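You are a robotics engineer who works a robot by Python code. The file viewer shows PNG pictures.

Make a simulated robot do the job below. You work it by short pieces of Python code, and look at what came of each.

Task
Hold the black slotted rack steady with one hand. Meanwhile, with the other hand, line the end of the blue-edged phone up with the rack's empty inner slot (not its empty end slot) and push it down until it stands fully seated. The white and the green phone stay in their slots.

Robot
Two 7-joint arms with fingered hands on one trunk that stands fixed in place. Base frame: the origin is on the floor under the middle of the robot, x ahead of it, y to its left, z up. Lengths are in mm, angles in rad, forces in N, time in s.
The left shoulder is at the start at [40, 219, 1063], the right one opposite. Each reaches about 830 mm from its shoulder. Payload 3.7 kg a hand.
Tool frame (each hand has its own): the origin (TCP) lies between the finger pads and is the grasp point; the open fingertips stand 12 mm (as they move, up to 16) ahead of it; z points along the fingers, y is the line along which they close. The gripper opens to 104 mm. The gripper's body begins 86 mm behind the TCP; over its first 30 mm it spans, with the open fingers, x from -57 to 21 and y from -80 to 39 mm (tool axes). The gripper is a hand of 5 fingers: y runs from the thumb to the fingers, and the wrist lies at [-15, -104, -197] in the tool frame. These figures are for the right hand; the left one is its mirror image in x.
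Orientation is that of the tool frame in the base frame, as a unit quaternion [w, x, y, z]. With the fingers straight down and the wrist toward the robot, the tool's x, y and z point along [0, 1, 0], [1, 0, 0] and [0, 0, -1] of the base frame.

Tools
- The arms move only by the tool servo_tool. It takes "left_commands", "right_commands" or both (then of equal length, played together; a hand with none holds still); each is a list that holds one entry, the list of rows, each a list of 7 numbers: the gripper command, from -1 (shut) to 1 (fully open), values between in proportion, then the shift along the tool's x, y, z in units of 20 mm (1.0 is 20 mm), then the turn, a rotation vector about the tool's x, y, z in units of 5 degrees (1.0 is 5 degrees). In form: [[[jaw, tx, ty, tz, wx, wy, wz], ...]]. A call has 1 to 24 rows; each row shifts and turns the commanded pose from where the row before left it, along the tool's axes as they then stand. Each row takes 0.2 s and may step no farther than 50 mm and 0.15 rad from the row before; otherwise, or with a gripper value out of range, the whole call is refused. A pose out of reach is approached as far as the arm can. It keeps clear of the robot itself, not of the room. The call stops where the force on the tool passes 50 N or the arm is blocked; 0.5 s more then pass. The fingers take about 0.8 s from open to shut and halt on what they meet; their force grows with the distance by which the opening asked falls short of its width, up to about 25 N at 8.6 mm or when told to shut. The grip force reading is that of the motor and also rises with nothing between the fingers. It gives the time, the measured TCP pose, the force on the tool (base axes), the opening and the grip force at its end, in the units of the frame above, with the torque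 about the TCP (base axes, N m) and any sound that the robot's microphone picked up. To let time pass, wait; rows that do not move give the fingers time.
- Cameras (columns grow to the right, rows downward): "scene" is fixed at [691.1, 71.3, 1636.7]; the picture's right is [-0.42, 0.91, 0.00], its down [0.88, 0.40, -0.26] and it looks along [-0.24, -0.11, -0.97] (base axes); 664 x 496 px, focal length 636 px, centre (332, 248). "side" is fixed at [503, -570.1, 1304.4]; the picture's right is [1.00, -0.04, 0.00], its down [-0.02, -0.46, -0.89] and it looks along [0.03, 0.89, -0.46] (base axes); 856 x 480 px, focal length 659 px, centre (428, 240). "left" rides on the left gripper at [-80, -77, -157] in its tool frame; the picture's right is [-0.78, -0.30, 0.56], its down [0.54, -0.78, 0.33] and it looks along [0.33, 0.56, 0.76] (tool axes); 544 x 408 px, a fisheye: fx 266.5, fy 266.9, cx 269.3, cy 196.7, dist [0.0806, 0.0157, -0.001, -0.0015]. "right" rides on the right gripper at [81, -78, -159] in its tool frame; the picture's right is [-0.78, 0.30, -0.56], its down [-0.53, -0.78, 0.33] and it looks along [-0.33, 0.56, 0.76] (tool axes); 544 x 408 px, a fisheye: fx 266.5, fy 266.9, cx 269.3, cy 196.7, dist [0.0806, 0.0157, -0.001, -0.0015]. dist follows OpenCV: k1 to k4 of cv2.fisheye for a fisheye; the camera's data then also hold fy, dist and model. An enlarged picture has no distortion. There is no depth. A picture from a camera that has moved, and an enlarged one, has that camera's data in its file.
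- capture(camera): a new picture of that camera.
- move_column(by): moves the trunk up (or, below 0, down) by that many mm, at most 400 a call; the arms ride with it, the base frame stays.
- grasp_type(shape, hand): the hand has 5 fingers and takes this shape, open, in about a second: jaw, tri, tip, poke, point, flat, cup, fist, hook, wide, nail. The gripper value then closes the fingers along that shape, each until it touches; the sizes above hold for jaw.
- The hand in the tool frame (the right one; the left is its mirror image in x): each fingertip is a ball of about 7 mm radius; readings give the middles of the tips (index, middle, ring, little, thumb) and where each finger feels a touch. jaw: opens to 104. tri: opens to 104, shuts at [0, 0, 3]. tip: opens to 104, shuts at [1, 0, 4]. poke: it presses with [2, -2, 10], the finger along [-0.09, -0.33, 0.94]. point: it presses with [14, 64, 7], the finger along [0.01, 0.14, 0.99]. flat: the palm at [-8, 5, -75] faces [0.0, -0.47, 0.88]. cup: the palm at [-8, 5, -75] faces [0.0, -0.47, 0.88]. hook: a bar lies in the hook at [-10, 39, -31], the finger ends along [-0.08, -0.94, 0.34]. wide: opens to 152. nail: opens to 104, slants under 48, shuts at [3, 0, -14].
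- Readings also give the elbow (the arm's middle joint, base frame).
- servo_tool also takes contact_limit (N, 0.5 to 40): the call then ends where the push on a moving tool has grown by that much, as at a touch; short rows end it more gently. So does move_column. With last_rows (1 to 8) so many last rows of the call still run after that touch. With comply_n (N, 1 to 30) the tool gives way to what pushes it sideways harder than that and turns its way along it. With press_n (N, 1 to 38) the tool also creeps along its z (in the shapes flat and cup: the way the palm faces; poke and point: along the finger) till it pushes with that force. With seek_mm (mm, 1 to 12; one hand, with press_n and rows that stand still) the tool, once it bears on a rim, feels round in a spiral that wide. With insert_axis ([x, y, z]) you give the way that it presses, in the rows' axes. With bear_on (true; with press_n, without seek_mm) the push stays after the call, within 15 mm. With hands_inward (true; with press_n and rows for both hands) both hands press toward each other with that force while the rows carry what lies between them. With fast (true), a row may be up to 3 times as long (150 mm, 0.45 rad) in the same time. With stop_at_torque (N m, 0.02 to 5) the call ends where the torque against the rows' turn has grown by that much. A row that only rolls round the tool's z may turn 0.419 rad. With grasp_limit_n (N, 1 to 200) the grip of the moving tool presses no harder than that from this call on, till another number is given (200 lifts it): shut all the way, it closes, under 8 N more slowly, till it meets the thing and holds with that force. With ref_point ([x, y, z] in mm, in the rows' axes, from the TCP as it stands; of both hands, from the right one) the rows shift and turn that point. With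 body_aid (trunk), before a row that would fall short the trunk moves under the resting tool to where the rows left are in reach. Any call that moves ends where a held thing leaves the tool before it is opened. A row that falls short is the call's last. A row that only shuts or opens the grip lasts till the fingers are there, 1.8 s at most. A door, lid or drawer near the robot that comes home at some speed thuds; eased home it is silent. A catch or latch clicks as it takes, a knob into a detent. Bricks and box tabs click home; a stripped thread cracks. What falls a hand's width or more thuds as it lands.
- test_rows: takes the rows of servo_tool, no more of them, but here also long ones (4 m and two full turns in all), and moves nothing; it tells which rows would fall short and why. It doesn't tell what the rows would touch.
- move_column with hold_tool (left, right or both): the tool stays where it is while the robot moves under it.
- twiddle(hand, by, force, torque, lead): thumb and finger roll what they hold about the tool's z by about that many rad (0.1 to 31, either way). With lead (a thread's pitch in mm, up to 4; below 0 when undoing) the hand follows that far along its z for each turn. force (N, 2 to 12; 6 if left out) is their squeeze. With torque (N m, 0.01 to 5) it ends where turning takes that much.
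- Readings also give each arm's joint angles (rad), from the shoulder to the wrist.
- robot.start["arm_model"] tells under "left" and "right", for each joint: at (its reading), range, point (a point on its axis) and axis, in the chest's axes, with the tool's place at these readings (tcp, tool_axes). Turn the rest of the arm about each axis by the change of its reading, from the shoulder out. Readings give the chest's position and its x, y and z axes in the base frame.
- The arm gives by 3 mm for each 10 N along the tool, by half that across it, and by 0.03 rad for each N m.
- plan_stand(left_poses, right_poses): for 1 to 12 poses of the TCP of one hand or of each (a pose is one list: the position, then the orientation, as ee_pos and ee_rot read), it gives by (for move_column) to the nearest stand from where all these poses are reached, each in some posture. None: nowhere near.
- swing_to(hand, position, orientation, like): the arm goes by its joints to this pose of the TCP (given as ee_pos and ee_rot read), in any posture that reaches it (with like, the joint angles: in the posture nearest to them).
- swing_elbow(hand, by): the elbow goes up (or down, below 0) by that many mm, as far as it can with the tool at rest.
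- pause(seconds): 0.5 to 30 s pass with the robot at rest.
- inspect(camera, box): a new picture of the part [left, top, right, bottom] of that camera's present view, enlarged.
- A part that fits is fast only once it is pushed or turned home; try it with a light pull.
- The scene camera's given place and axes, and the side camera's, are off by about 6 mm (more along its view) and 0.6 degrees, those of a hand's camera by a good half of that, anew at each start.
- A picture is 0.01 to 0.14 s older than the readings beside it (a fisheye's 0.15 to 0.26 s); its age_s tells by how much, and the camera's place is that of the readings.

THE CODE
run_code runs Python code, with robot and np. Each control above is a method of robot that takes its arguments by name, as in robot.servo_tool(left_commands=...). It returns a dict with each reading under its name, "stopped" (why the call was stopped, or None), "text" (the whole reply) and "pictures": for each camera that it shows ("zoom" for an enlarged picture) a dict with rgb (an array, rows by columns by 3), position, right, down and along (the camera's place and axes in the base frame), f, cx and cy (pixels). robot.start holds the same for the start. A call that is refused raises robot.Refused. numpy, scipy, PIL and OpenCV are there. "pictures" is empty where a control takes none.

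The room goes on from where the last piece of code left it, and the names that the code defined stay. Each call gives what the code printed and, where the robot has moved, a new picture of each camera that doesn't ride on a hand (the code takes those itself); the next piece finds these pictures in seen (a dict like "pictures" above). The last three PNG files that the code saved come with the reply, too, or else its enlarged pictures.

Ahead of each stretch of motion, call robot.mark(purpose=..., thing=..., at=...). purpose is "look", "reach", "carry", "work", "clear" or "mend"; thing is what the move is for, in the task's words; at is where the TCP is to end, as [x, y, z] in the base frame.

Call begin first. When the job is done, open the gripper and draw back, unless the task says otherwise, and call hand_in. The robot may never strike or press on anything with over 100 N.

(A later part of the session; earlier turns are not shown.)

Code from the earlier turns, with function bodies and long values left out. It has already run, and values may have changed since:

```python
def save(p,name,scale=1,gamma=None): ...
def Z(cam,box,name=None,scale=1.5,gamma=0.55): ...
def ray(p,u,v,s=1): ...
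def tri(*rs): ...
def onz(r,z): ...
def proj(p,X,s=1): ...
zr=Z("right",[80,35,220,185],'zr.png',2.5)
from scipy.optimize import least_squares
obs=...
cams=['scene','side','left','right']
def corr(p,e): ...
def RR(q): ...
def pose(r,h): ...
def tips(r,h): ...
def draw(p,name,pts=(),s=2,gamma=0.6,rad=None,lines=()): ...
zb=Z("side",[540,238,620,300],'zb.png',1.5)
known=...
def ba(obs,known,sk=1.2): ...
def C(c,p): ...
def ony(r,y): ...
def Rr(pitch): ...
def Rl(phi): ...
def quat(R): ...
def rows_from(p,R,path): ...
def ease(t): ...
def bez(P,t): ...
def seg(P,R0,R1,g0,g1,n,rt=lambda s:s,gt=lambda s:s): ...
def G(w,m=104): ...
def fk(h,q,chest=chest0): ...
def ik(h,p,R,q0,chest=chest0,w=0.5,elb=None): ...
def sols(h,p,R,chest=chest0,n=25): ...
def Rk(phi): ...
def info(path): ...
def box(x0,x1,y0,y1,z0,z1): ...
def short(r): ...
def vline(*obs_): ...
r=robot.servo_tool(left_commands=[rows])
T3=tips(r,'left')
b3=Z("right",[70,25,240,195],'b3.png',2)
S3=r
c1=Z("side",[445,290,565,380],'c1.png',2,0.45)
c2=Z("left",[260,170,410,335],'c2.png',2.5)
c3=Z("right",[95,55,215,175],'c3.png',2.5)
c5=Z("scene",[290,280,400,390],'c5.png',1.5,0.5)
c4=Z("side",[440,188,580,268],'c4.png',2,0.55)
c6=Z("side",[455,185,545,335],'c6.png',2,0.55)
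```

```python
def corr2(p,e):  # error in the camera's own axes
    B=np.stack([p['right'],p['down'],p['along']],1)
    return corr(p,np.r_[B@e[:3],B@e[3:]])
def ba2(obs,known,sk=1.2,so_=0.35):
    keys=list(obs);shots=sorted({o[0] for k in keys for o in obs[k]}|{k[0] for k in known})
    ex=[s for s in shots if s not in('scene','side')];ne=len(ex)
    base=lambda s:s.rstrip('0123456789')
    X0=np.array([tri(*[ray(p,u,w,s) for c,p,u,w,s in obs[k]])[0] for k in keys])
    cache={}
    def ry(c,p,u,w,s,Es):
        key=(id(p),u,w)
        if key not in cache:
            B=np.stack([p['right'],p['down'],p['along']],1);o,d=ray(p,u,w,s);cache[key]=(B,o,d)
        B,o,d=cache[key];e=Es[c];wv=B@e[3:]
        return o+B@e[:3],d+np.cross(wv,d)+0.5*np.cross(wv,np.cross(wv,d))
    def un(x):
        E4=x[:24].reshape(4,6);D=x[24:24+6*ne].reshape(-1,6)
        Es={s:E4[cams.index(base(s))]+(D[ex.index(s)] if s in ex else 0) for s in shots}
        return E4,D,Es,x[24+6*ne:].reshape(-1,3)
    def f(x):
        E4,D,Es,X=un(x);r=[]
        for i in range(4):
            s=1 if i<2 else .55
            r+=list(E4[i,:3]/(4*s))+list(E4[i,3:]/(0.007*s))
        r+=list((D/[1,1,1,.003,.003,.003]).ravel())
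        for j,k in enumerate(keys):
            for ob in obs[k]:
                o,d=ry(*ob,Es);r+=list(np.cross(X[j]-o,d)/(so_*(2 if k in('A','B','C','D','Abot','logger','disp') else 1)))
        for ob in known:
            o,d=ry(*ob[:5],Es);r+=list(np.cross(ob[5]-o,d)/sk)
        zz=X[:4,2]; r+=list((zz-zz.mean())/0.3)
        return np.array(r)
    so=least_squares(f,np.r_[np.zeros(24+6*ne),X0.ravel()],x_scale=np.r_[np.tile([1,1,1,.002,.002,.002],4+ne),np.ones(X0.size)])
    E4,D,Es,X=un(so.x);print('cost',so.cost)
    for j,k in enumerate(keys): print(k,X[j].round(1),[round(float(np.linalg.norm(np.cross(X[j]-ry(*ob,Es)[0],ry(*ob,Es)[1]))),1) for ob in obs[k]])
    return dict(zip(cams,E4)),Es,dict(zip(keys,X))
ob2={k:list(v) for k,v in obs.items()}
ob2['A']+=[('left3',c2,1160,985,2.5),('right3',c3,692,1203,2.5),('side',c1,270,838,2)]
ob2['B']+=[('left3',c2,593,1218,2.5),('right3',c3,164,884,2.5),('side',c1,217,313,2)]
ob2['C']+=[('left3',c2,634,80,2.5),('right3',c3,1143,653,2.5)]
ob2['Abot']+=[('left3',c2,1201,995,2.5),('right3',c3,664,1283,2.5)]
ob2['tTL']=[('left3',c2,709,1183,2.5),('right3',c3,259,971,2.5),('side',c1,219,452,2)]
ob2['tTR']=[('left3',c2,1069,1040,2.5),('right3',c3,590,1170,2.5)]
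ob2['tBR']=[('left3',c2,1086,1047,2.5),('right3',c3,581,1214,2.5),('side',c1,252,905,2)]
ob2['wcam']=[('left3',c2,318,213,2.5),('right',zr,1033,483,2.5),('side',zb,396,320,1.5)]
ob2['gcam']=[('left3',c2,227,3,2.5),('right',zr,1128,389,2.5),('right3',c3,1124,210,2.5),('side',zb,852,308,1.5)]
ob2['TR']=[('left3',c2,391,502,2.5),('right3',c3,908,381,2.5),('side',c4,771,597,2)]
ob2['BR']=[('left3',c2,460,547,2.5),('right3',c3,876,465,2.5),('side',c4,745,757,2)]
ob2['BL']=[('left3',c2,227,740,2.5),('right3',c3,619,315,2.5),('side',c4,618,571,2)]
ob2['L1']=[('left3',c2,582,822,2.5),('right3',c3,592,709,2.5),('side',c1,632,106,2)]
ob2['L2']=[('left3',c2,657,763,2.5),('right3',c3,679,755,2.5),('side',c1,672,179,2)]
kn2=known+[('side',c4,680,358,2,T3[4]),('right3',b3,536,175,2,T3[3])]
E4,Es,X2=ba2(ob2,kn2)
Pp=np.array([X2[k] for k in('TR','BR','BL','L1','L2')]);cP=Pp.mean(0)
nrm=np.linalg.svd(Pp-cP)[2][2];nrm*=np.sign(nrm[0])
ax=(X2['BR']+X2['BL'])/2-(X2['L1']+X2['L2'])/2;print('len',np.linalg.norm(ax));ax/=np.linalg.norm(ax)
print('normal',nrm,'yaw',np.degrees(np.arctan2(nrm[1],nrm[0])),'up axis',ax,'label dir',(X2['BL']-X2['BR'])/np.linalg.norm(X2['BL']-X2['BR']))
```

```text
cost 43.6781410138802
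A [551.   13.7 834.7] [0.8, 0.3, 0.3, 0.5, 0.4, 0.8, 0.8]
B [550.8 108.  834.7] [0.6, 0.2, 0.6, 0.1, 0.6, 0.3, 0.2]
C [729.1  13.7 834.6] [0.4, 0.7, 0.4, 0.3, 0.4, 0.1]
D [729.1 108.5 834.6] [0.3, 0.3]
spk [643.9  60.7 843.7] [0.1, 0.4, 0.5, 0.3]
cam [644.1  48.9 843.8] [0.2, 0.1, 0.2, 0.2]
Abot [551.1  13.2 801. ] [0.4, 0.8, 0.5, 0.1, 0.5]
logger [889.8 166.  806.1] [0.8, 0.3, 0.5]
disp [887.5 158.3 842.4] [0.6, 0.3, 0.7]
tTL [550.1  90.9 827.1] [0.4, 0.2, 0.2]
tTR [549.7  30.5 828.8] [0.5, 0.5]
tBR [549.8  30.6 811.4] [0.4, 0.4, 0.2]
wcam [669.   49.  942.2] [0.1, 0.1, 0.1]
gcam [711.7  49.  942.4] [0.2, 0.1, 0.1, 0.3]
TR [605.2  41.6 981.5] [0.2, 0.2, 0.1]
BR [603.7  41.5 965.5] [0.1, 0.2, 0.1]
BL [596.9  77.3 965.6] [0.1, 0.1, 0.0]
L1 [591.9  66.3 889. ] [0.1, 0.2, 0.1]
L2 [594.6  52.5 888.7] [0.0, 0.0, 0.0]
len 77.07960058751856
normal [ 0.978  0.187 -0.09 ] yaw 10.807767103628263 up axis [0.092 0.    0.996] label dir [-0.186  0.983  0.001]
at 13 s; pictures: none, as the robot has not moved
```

```python
def K(c,p): return corr2(p,Es[c] if c in Es else E4[c])
k1=K('side',c1)
print('near wall s2',[onz(ray(k1,u,v,2),833.3) for u,v in[(775,430),(845,750)]])
print('far wall s2 floor',[onz(ray(k1,u,v,2),805) for u,v in[(872,610),(903,755)]], 'floor corner',ony(ray(k1,830,546,2),98.2))
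print('far wall s2 top',[onz(ray(k1,u,v,2),833.3) for u,v in[(872,385),(970,752)]])
print('near wall s1',[onz(ray(k1,u,v,2),833.3) for u,v in[(377,390),(430,765)]],'far floor',[onz(ray(k1,u,v,2),805) for u,v in[(487,620),(509,765)]])
k2=K('left3',c2)
print('left cam: s2 near edge',onz(ray(k2,850,653,2.5),833.5),'far floor',onz(ray(k2,830,611,2.5),805),'s1 near',onz(ray(k2,1000,912,2.5),833.5),onz(ray(k2,650,1068,2.5),833.5))
print('rail inner right',onz(ray(k2,940,725,2.5),834),'left',onz(ray(k2,625,1150,2.5),834))
k5=K('scene',c5);print('scene s2 far edge',onz(ray(k5,350,494,1.5),833.5),'s3 near',onz(ray(k5,300,672,1.5),833.5))
up=ax-nrm*(ax@nrm);up/=np.linalg.norm(up);wd=np.cross(up,nrm)
O=(X2['L1']+X2['L2'])/2
def onp(r,off=0):
    o,d=r;X=o+d*((O+off*nrm-o)@nrm)/(d@nrm);return np.array([(X-O)@wd,(X-O)@up]).round(1)
k3=K('right3',c3)
print('right cam: left edge',[onp(ray(k3,u,v,2.5),1.5) for u,v in[(555,30),(480,360),(428,610)]],'bottom',[onp(ray(k3,u,v,2.5),1) for u,v in[(500,734),(750,850)]])
print('left cam: left edge',[onp(ray(k2,u,v,2.5),1) for u,v in[(120,807),(430,919)]],'bottom',[onp(ray(k2,u,v,2.5),.5) for u,v in[(560,893),(780,725)]])
print('side cam bottom',[onp(ray(k1,u,v,2),.5) for u,v in[(590,170),(700,372)]], 'left edge',onp(ray(K('side',c6),740,470,2),1))
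def onw(r,w):
    o,d=r;X=o+d*((O+w*wd-o)@wd)/(d@wd);return np.array([(X-O)@nrm,(X-O)@up]).round(1)
print('thickness',onw(ray(k1,845,180,2),-32),onw(ray(K('side',c4),915,665,2),-32))
print(wd,up,O)
```

```text
near wall s2 [array([612.2,  84.3, 833.3]), array([612.1,  26.7, 833.3])]
far wall s2 floor [array([625.3,  88. , 805. ]), array([625. ,  61.4, 805. ])] floor corner [621.8  98.2 806.7]
far wall s2 top [array([624.4,  92.6, 833.3]), array([625.3,  25.9, 833.3])]
near wall s1 [array([568. ,  93.8, 833.3]), array([568.1,  25.9, 833.3])] far floor [array([580.8,  87.9, 805. ]), array([580.8,  61.3, 805. ])]
left cam: s2 near edge [612.2  30.2 833.5] far floor [628.7  34.4 805. ] s1 near [568.2  29.1 833.5] [567.9  90.2 833.5]
rail inner right [595.9  23.2 834. ] left [558.4  99.3 834. ]
scene s2 far edge [624.   35.3 833.5] s3 near [656.9  40.4 833.5]
right cam: left edge [array([ 33.5, 110.7]), array([33.7, 54.6]), array([33.2,  1.5])] bottom [array([ 19. , -17.3]), array([-22.2, -14.7])]
left cam: left edge [array([33.5, 78.9]), array([33.4,  2.7])] bottom [array([ 20. , -16.6]), array([-22. , -16.3])]
side cam bottom [array([ 17.6, -15.3]), array([-21.6, -14.5])] left edge [35.7 38. ]
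thickness [ 8.3 16. ] [ 8.3 93.8]
[-0.186  0.982  0.017] [0.092 0.    0.996] [593.224  59.403 888.811]
at 13 s; pictures: none, as the robot has not moved
```

```python
pL3,RL3=pose(S3,'left')
Rph=np.stack([nrm,wd,up],1);endc=O-16*up+4.15*nrm
Rph_t=RL3.T@Rph;end_t=RL3.T@(endc-pL3);print('phone end in tool',end_t,'\n',Rph_t)
pR,RRr=pose(r,'right')
for phi in(36,40,45):
    Rg=Rk(phi);goal=np.array([563,61,821.]);pre=goal-42*Rg[:,2]
    pathR=seg([pR,[425,-70,980],pre-45*Rg[:,2],pre],RRr,Rg,1,G(128,152),17)
    print(phi,pre,robot.test_rows(right_commands=[rows_from(pR,RRr,pathR+[((pre+goal)/2,Rg,0.6),(goal,Rg,0.6)])])['text'])
Rg=Rk(36);pre=goal-42*Rg[:,2]
pathR=seg([pR,[425,-70,980],pre-45*Rg[:,2],pre],RRr,Rg,1,G(128,152),17)
q=np.array(r['right_joint angles']);camL=pL3+RL3@[-80,-77,-157]
for pp,Rq,g in pathR:
    q,e=ik('right',pp,Rq,q,w=1)
    pts=np.array([pp+Rq@v for v in([0,85,0],[0,-85,0],[-55,60,-40],[-45,30,-85],[20,30,-85],[-15,-104,-197],[81,-78,-159])])
    print(pp.round(0),q.round(2),round(e,1),'to left cam',np.linalg.norm(pts-camL,axis=1).min().round(0),'maxX',pts[:,0].max().round(0),'maxY',pts[:,1].max().round(0),'minZ',pts[:,2].min().round(0))
print(np.abs(rows_from(pR,RRr,pathR)).max(0))
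```

```text
phone end in tool [  1.856 -14.242 128.571] 
 [[ 0.187  0.982 -0.001]
 [ 0.974 -0.185  0.127]
 [ 0.125 -0.025 -0.992]]
36 [529.021  61.    845.687] every row is in reach
right fingertips at the last pose, as now bent (base frame): [[562.0, 120.0, 815.0], [572.0, 121.0, 828.0], [579.0, 121.0, 845.0], [572.0, 119.0, 868.0], [564.0, 3.0, 821.0]]
40 [530.826  61.    847.997] every row is in reach
right fingertips at the last pose, as now bent (base frame): [[561.0, 120.0, 816.0], [573.0, 121.0, 828.0], [580.0, 121.0, 844.0], [575.0, 119.0, 867.0], [564.0, 3.0, 821.0]]
45 [533.302  61.    850.698] every row is in reach
right fingertips at the last pose, as now bent (base frame): [[560.0, 120.0, 816.0], [573.0, 121.0, 827.0], [582.0, 121.0, 842.0], [579.0, 119.0, 866.0], [564.0, 3.0, 821.0]]
[ 412. -112. 1085.] [ 2.    0.67 -1.26  2.04 -1.67  1.79 -1.86] 0.0 to left cam 109.0 maxX 497.0 maxY -31.0 minZ 1083.0
[ 415. -105. 1070.] [ 1.97  0.66 -1.28  2.08 -1.72  1.75 -1.89] 0.0 to left cam 102.0 maxX 499.0 maxY -25.0 minZ 1065.0
[ 418.  -95. 1052.] [ 1.94  0.65 -1.31  2.13 -1.79  1.71 -1.92] 0.0 to left cam 99.0 maxX 502.0 maxY -17.0 minZ 1045.0
[ 424.  -83. 1032.] [ 1.91  0.63 -1.35  2.17 -1.88  1.66 -1.96] 0.0 to left cam 100.0 maxX 505.0 maxY -9.0 minZ 1023.0
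[ 430.  -69. 1012.] [ 1.87  0.6  -1.4   2.2  -1.98  1.6  -2.01] 0.0 to left cam 106.0 maxX 508.0 maxY -0.0 minZ 999.0
[438. -53. 990.] [ 1.83  0.57 -1.46  2.21 -2.09  1.55 -2.06] 0.0 to left cam 103.0 maxX 512.0 maxY 8.0 minZ 976.0
[447. -36. 968.] [ 1.79  0.53 -1.52  2.21 -2.21  1.48 -2.12] 0.0 to left cam 108.0 maxX 515.0 maxY 15.0 minZ 953.0
[456. -19. 947.] [ 1.76  0.49 -1.58  2.19 -2.33  1.41 -2.18] 0.0 to left cam 122.0 maxX 519.0 maxY 36.0 minZ 931.0
[467.  -2. 928.] [ 1.72  0.46 -1.65  2.16 -2.43  1.34 -2.25] 0.0 to left cam 141.0 maxX 522.0 maxY 60.0 minZ 911.0
[477.  14. 910.] [ 1.69  0.43 -1.71  2.13 -2.53  1.25 -2.32] 0.0 to left cam 162.0 maxX 525.0 maxY 83.0 minZ 894.0
[487.  28. 894.] [ 1.67  0.4  -1.76  2.08 -2.61  1.16 -2.4 ] 0.0 to left cam 183.0 maxX 527.0 maxY 102.0 minZ 879.0
[497.  40. 880.] [ 1.66  0.38 -1.8   2.04 -2.68  1.07 -2.47] 0.0 to left cam 202.0 maxX 529.0 maxY 118.0 minZ 868.0
[506.  49. 869.] [ 1.65  0.37 -1.85  1.99 -2.73  0.99 -2.54] 0.0 to left cam 219.0 maxX 530.0 maxY 130.0 minZ 859.0
[513.  55. 860.] [ 1.64  0.36 -1.88  1.96 -2.77  0.9  -2.6 ] 0.0 to left cam 232.0 maxX 531.0 maxY 138.0 minZ 853.0
[520.  59. 853.] [ 1.64  0.36 -1.91  1.93 -2.81  0.82 -2.65] 0.0 to left cam 233.0 maxX 530.0 maxY 143.0 minZ 849.0
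[525.  61. 849.] [ 1.65  0.36 -1.94  1.9  -2.83  0.76 -2.69] 0.0 to left cam 234.0 maxX 530.0 maxY 145.0 minZ 847.0
[529.  61. 846.] [ 1.65  0.36 -1.96  1.88 -2.85  0.7  -2.73] 0.0 to left cam 234.0 maxX 529.0 maxY 146.0 minZ 846.0
[0.989 0.853 0.746 1.008 0.621 0.621 1.214]
at 13 s; pictures: scene, side
```

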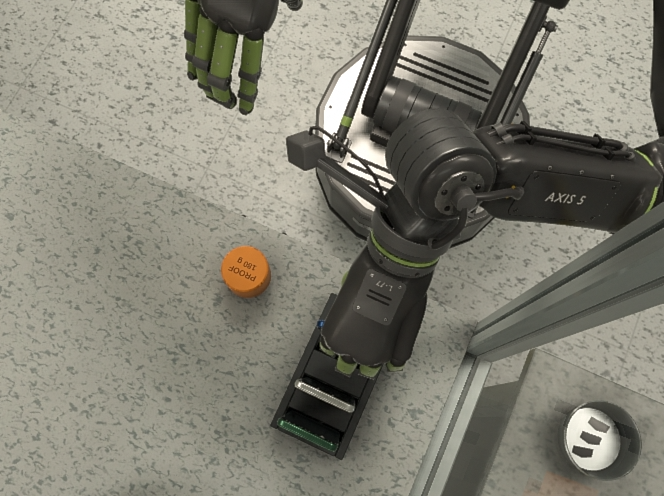

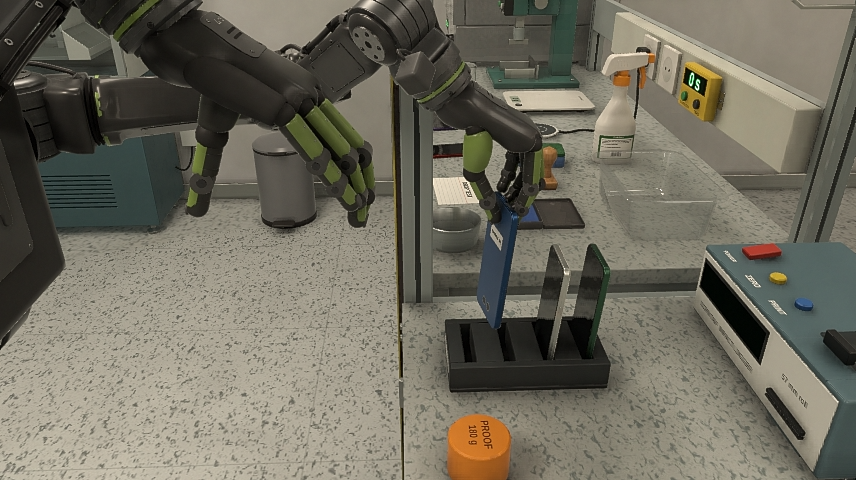

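```python
Rg=Rk(40);goal=np.array([563,61,821.]);pre=goal-42*Rg[:,2]
robot.mark(purpose="reach",thing="black slotted rack",at=[float(x) for x in pre.round(0)])
r=robot.grasp_type(shape="wide",hand="right");print(r['stopped'],r['right_grip_width'],r['right_fingertips'])
pR,RRr=pose(r,'right')
pathR=seg([pR,[420,-75,975],pre-45*Rg[:,2],pre],RRr,Rg,1,G(124,152),16)
r=robot.servo_tool(right_commands=[rows_from(pR,RRr,pathR)]);print(r['text'])
T4=tips(r,'right');print(T4)
LR=box(551,729,13.5,108.2,801,834.7)
d1=Z("side",[340,240,560,410]);draw(K('side',d1),'d1.png',T4,2,rad=7,lines=LR)
d2=Z("scene",[270,190,470,370]);draw(K('scene',d2),'d2.png',T4,1.5,rad=7,lines=LR)
d3=robot.capture(camera="right")['pictures']['right'];draw(K('right',d3),'d3.png',T4,2,rad=7,lines=LR)
```

```text
None 150.6 [[6.1, 81.7, -13.9], [-11.5, 80.8, -11.8], [-28.1, 78.8, -12.9], [-44.8, 72.7, -32.2], [1.4, -82.9, -13.6]]
time_s: 17.9
left_ee_pos: [606.6, 58.8, 1000.3]
left_ee_rot: [0.013, 0.706, 0.708, 0.013]
left_ft_force: [-0.2, 0.3, -1.6]
left_ft_torque: [0.01, 0.0, -0.02]
left_grip_width: 2.3
left_finger_force: 24.9
left_shape: jaw
left_fingertips: [[-7.4, 9.3, 3.4], [10.2, 7.8, 4.1], [27.5, 5.9, -0.1], [43.3, 5.6, -12.0], [-1.5, -8.7, 1.7]]
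left_touch: [[-7.1, 5.4, 3.1], [9.1, 2.8, 3.8], [27.1, 0.5, -0.2], -, [0.3, -3.7, 2.4]]
left_joint angles: [1.571, 0.309, -1.122, 1.403, 0.897, -1.63, 0.923]
left_elbow: [348.1, 298.3, 1069.8]
right_ee_pos: [530.5, 62.3, 848.7]
right_ee_rot: [0.423, 0.001, 0.906, -0.002]
right_ft_force: [0.9, -0.3, 0.3]
right_ft_torque: [0.0, 0.0, -0.01]
right_grip_width: 123.7
right_finger_force: 0.1
right_shape: wide
right_fingertips: [[6.0, 67.9, -2.8], [-10.6, 69.2, -1.0], [-27.1, 70.0, -6.4], [-43.1, 67.6, -26.2], [0.6, -68.4, -4.3]]
right_joint angles: [1.676, 0.363, -1.941, 1.868, -2.705, 0.67, -2.798]
right_elbow: [344.3, -314.9, 1088.0]
right joints allow a turn about the tool's z of: [0.175, -0.524]
trunk travel left (down, up): [-300.0, 171.0]
chest position: [1.9, 0.2, 1063.3]
chest axes: [[1.0, 0.0, -0.0028], [0.0, 1.0, -0.0002], [0.0028, 0.0002, 1.0]]
[[524.739 130.213 845.709]
 [536.782 131.503 857.276]
 [543.239 132.325 873.391]
 [538.323 130.011 898.377]
 [526.578  -6.08  851.191]]
at 18 s; pictures: scene, side, d1.png, d2.png, d3.png
```

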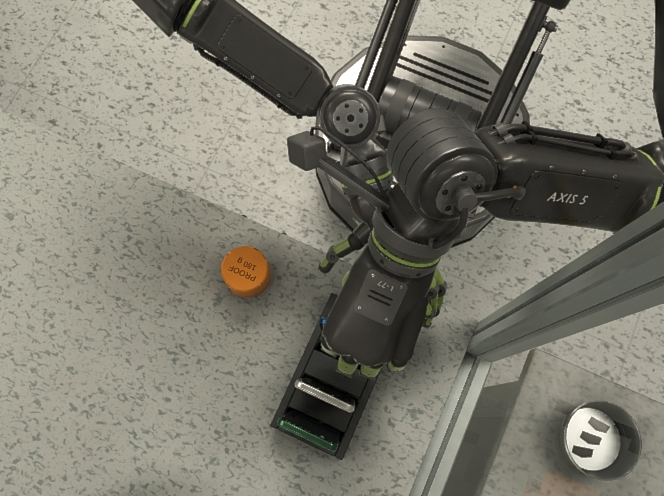

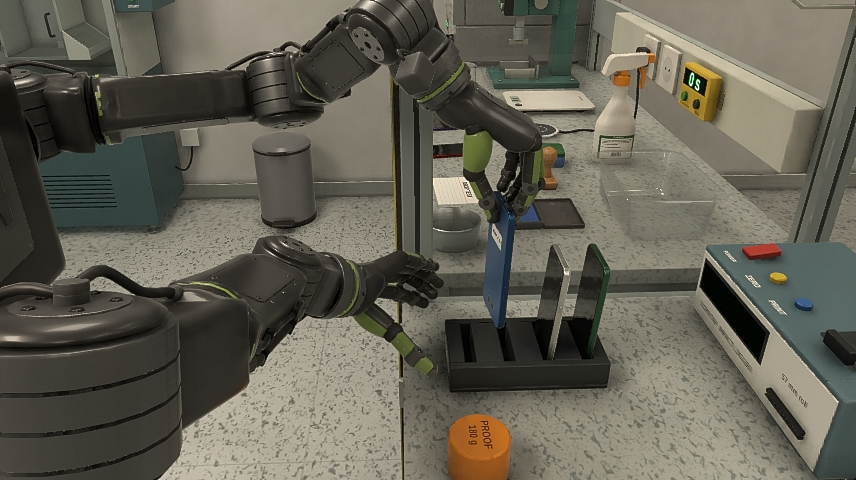

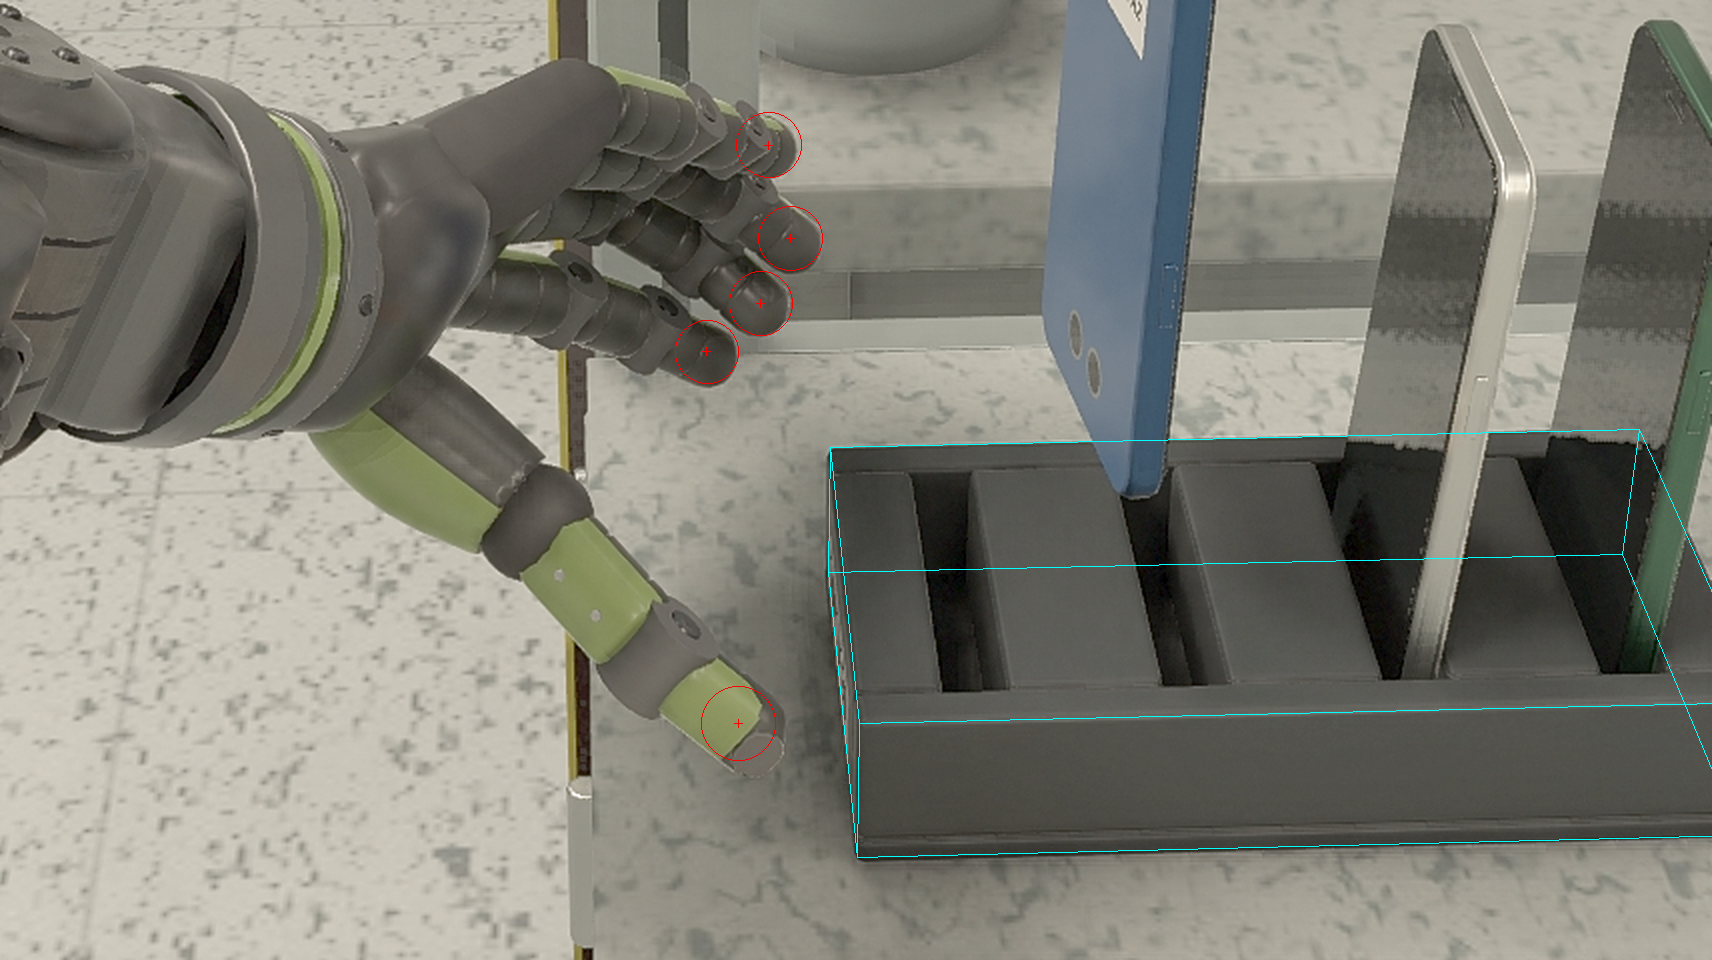

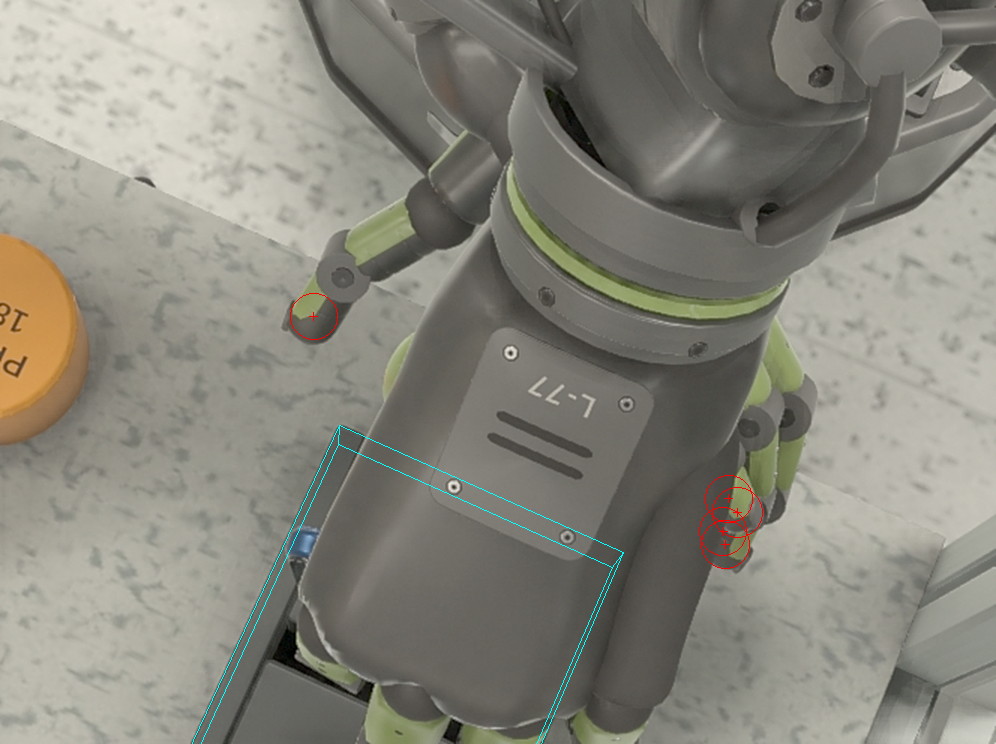

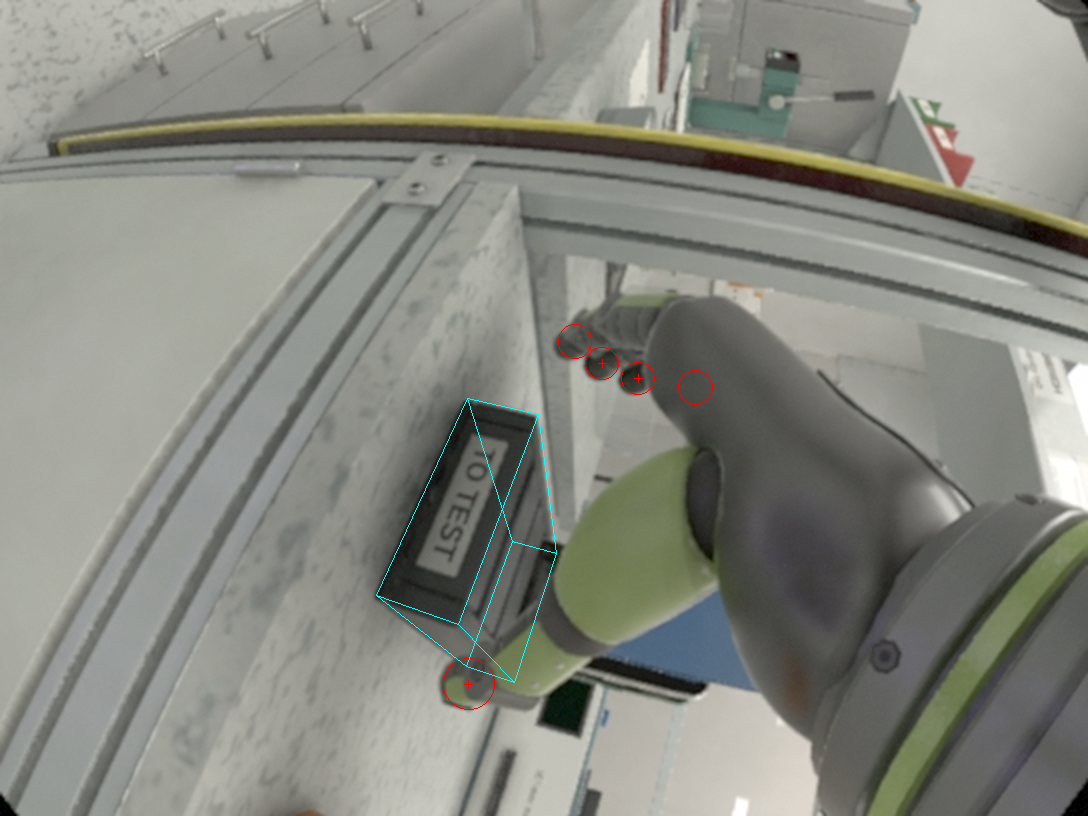

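```python
pR,RRr=pose(r,'right')
goal=np.array([563,60.8,821.5])
pathR=seg([pR,goal],RRr,Rg,G(124,152),G(112,152),6)
robot.mark(purpose="reach",thing="black slotted rack",at=[563,61,821.5])
r=robot.servo_tool(right_commands=[rows_from(pR,RRr,pathR)],contact_limit=5)
print(r['stopped'],r['right_ee_pos'],r['right_ft_force'],r.get('right_touch'),tips(r,'right'))
if r['stopped'] is None and np.linalg.norm(np.array(r['right_ee_pos'])-goal)<3:
    robot.mark(purpose="work",thing="black slotted rack",at=[563,61,821.5])
    r=robot.servo_tool(right_commands=[[[G(85,152),0,0,0,0,0,0]]],grasp_limit_n=16)
print(r['text'])
T4=tips(r,'right');print(T4)
d1=Z("side",[400,260,620,410]);draw(K('side',d1),'d1.png',T4,2,rad=7,lines=LR)
d2=Z("left",[260,170,440,350]);draw(K('left3',d2),'d2.png',T4,2.5,rad=7,lines=LR)
d3=Z("right",[180,140,330,350]);draw(K('right',d3),'d3.png',T4,2,rad=7,lines=LR)
```

```text
None [563.5, 60.4, 822.6] [-0.9, -1.2, -0.4] [None, None, None, None, [-0.1, -47.4, 0.8]] [[561.398 118.092 816.47 ]
 [570.448 123.631 830.381]
 [578.328 124.564 844.891]
 [573.453 121.04  870.001]
 [564.748   5.105 821.764]]
time_s: 20.8
left_ee_pos: [606.2, 58.6, 1000.6]
left_ee_rot: [0.013, 0.706, 0.708, 0.013]
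left_ft_force: [0.3, 0.2, -2.7]
left_mean force: [0.3, 0.25, -1.91]
left_ft_torque: [0.01, 0.02, 0.02]
left_grip_width: 2.3
left_finger_force: 24.8
left_shape: jaw
left_fingertips: [[-7.4, 9.3, 3.4], [10.2, 7.8, 4.1], [27.5, 5.9, -0.1], [43.3, 5.6, -12.0], [-1.5, -8.7, 1.7]]
left_touch: [[-6.5, 5.0, 3.7], [8.9, 2.4, 3.1], [26.1, 1.4, 0.5], -, [-0.9, -4.3, 2.8]]
left_joint angles: [1.571, 0.309, -1.122, 1.403, 0.897, -1.63, 0.923]
left_elbow: [348.1, 298.3, 1069.8]
right_ee_pos: [561.7, 60.6, 821.9]
right_ee_rot: [0.424, -0.001, 0.906, 0.002]
right_ft_force: [-2.1, -1.4, 2.1]
right_mean force: [-1.43, -0.94, 0.72]
right_ft_torque: [0.07, 0.04, 0.03]
right_grip_width: 104.5
right_finger_force: 15.8
right_shape: wide
right_fingertips: [[5.8, 59.5, 3.4], [-10.8, 56.3, 3.4], [-27.6, 55.3, 0.8], [-42.6, 53.6, -18.5], [0.6, -50.6, 3.0]]
right_touch: [[6.4, 50.8, -8.6], [-10.3, 50.9, 2.9], -, -, [-1.7, -43.6, -15.7]]
right_joint angles: [1.613, 0.342, -1.957, 1.717, -2.742, 0.553, -2.824]
right_elbow: [346.8, -305.2, 1068.0]
right joints allow a turn about the tool's z of: [0.175, -0.524]
trunk travel left (down, up): [-300.0, 171.0]
chest position: [1.4, 0.0, 1063.3]
chest axes: [[1.0, -0.0001, -0.0024], [0.0001, 1.0, 0.0], [0.0024, 0.0, 1.0]]
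[[560.386 120.114 815.433]
 [571.032 116.916 828.17 ]
 [579.803 115.906 842.733]
 [574.6   114.122 866.61 ]
 [563.796  10.014 819.377]]
at 21 s; pictures: scene, side, d1.png, d2.png, d3.png
```

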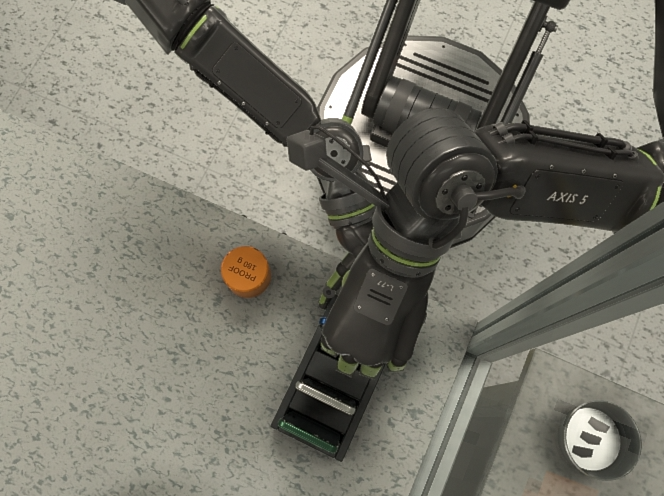

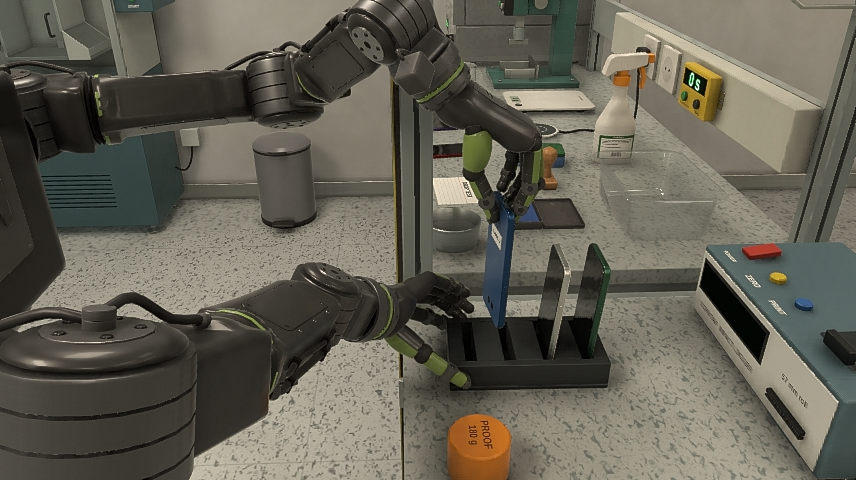

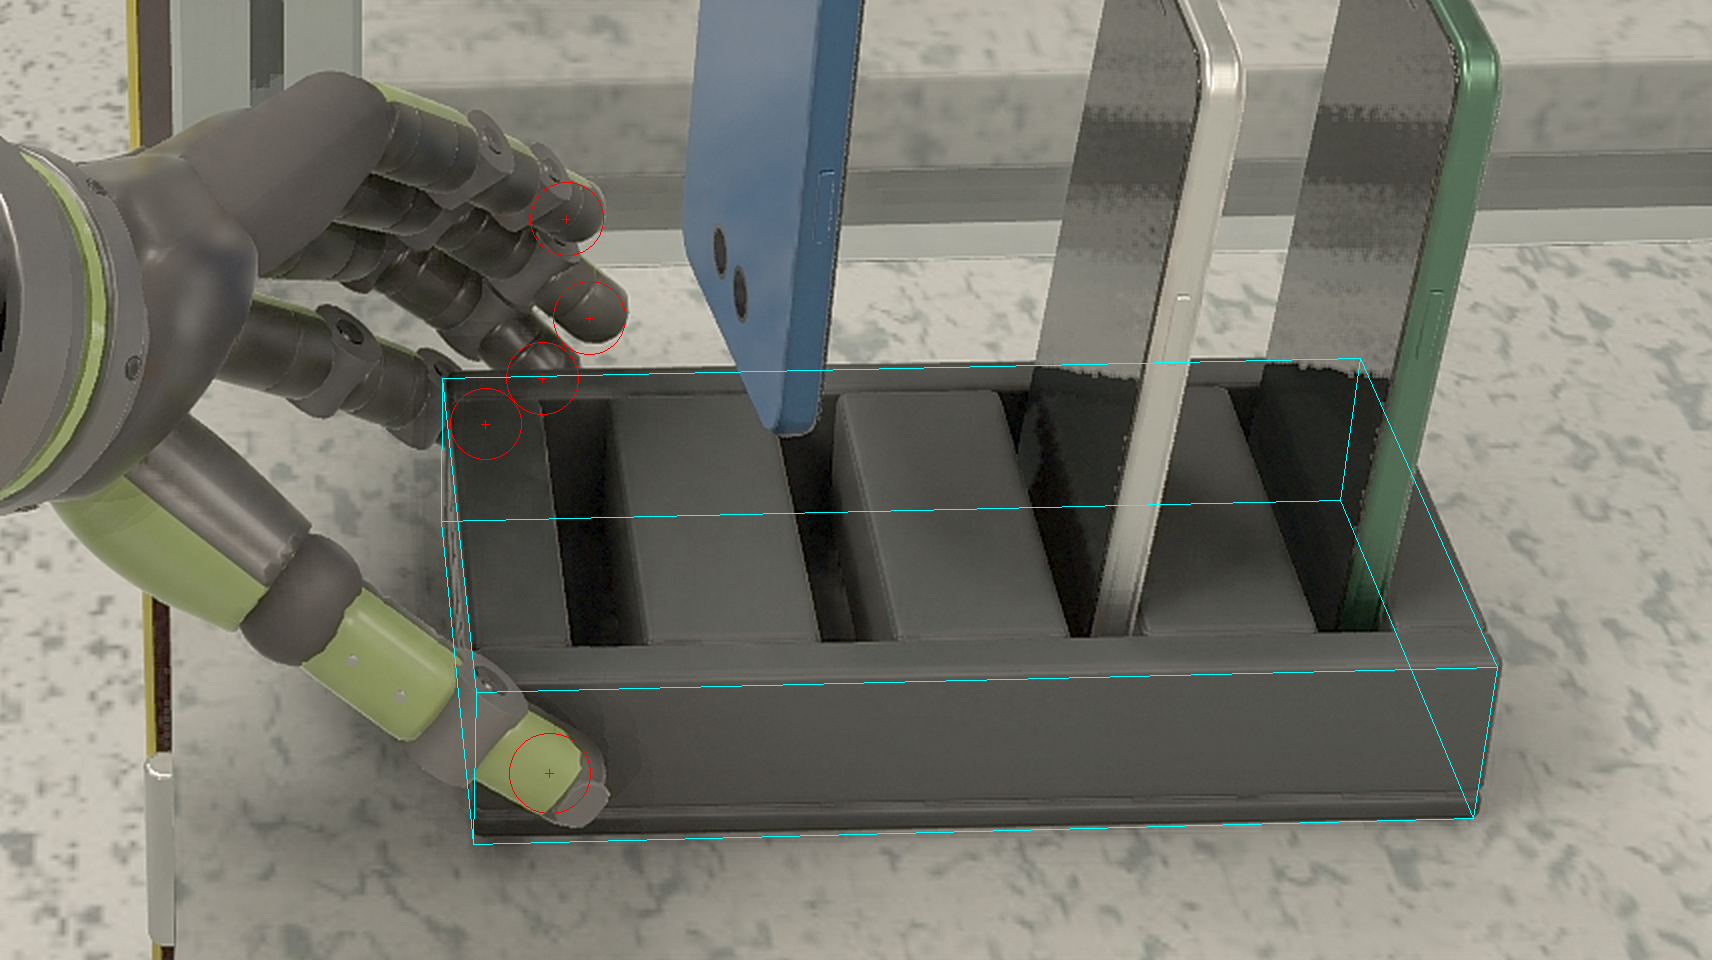

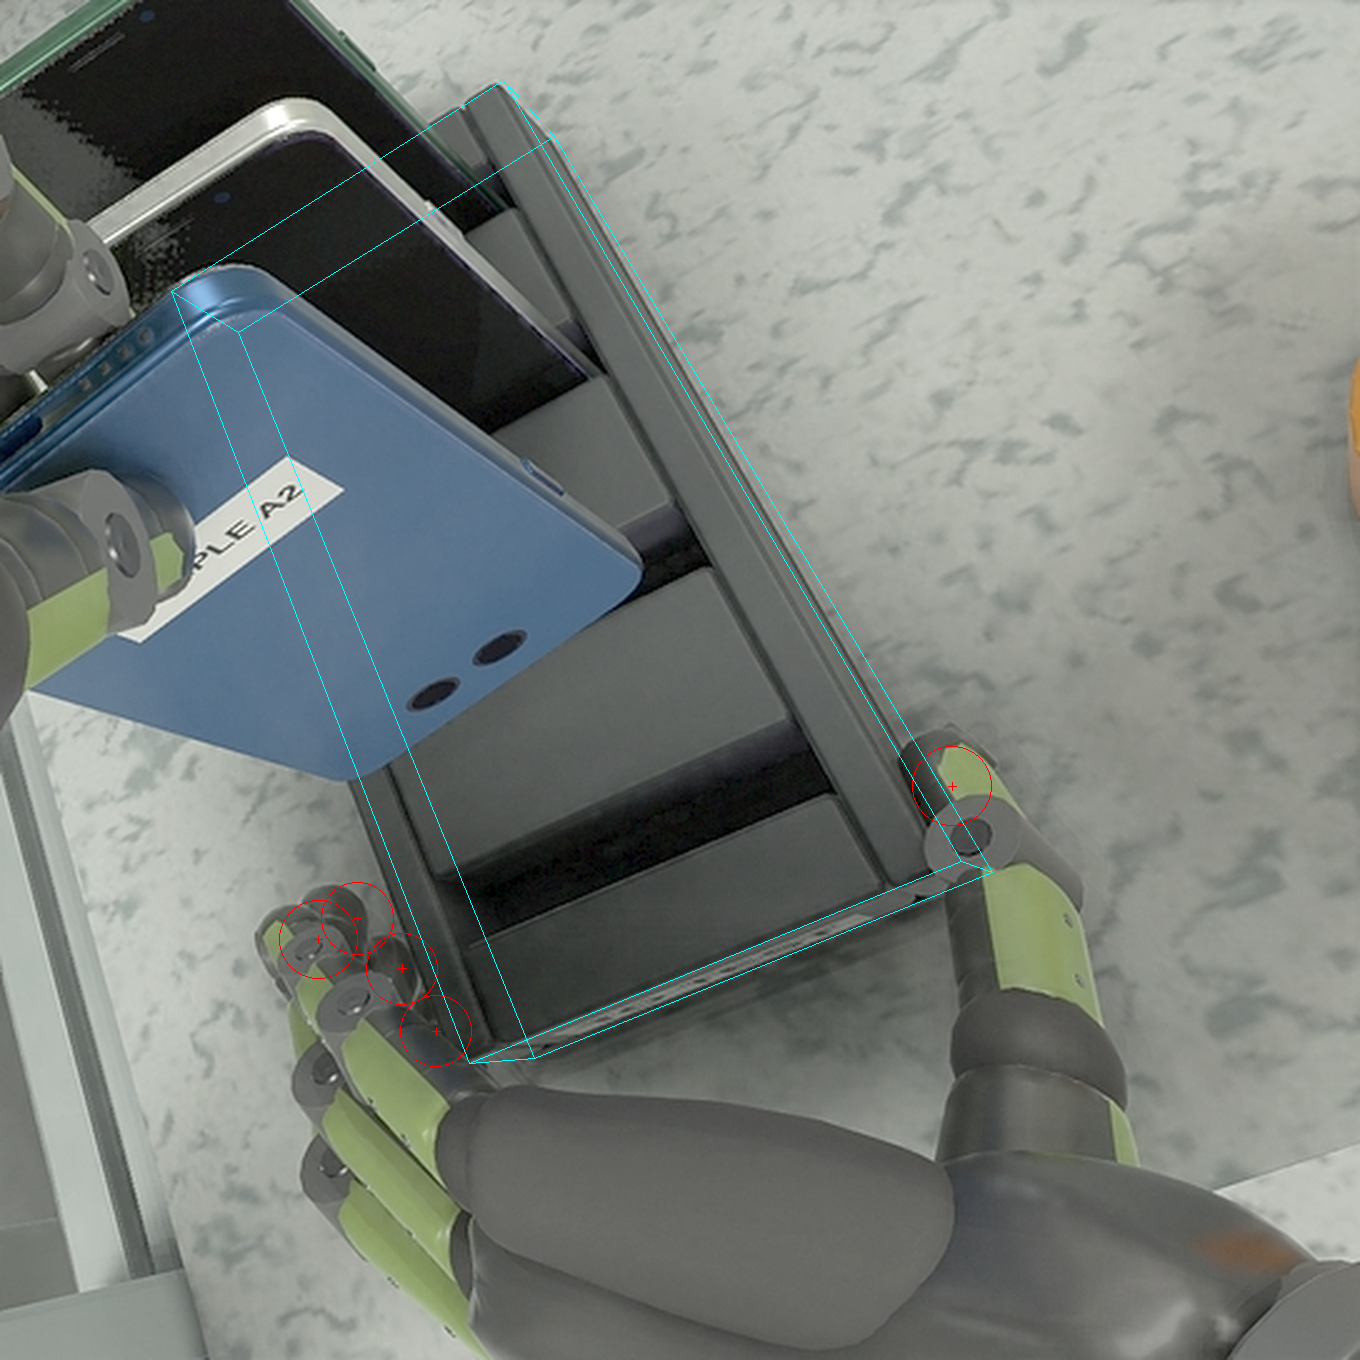

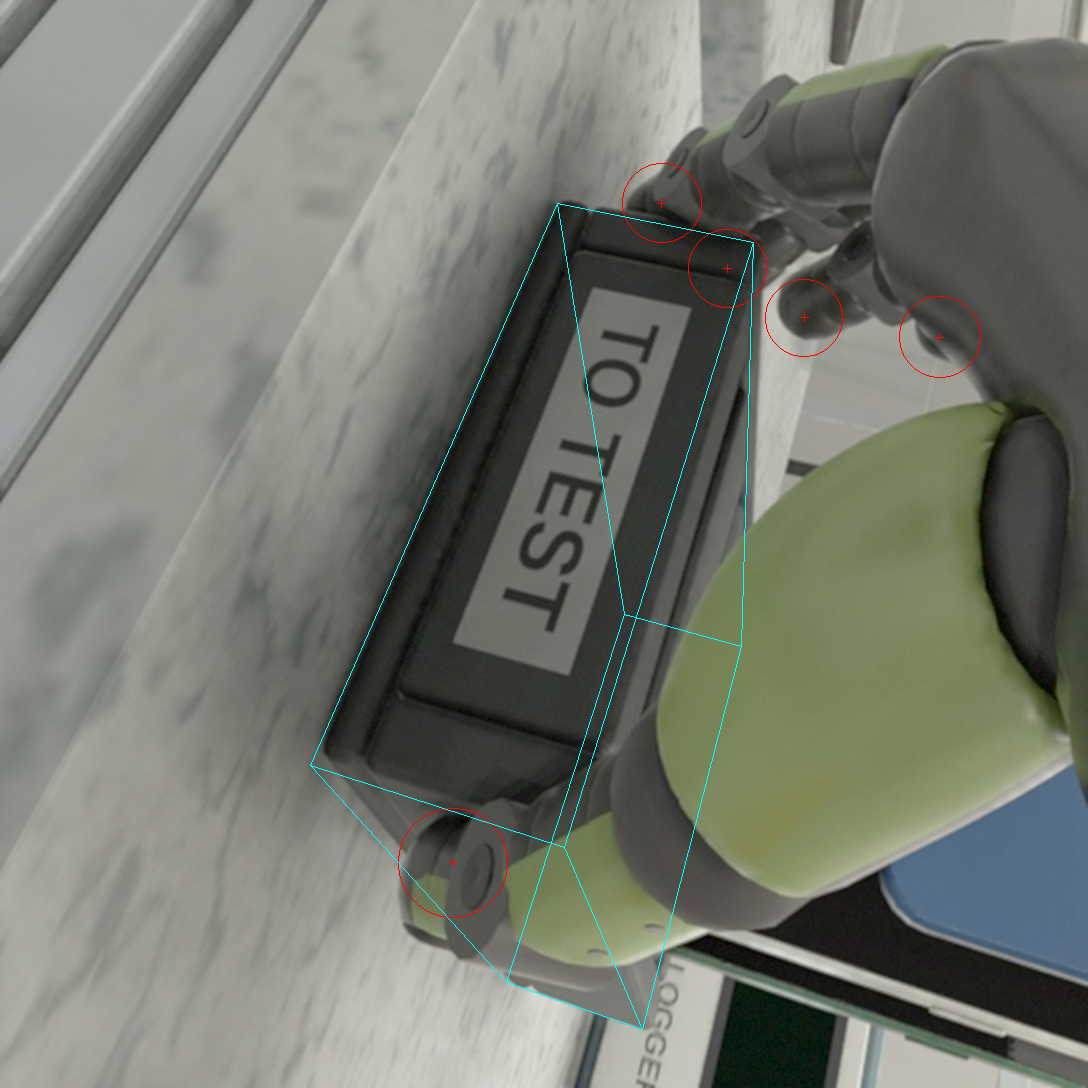

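```python
S5=r
e1=Z("side",[445,290,565,380],'e1.png',2,0.45)
e2=Z("left",[260,170,410,335],'e2.png',2.5,0.45)
e4=Z("side",[440,188,580,268],'e4.png',2,0.55)
e5=Z("scene",[262,360,382,470])
```

```text
at 21 s; pictures: e1.png, e2.png, e4.png
```

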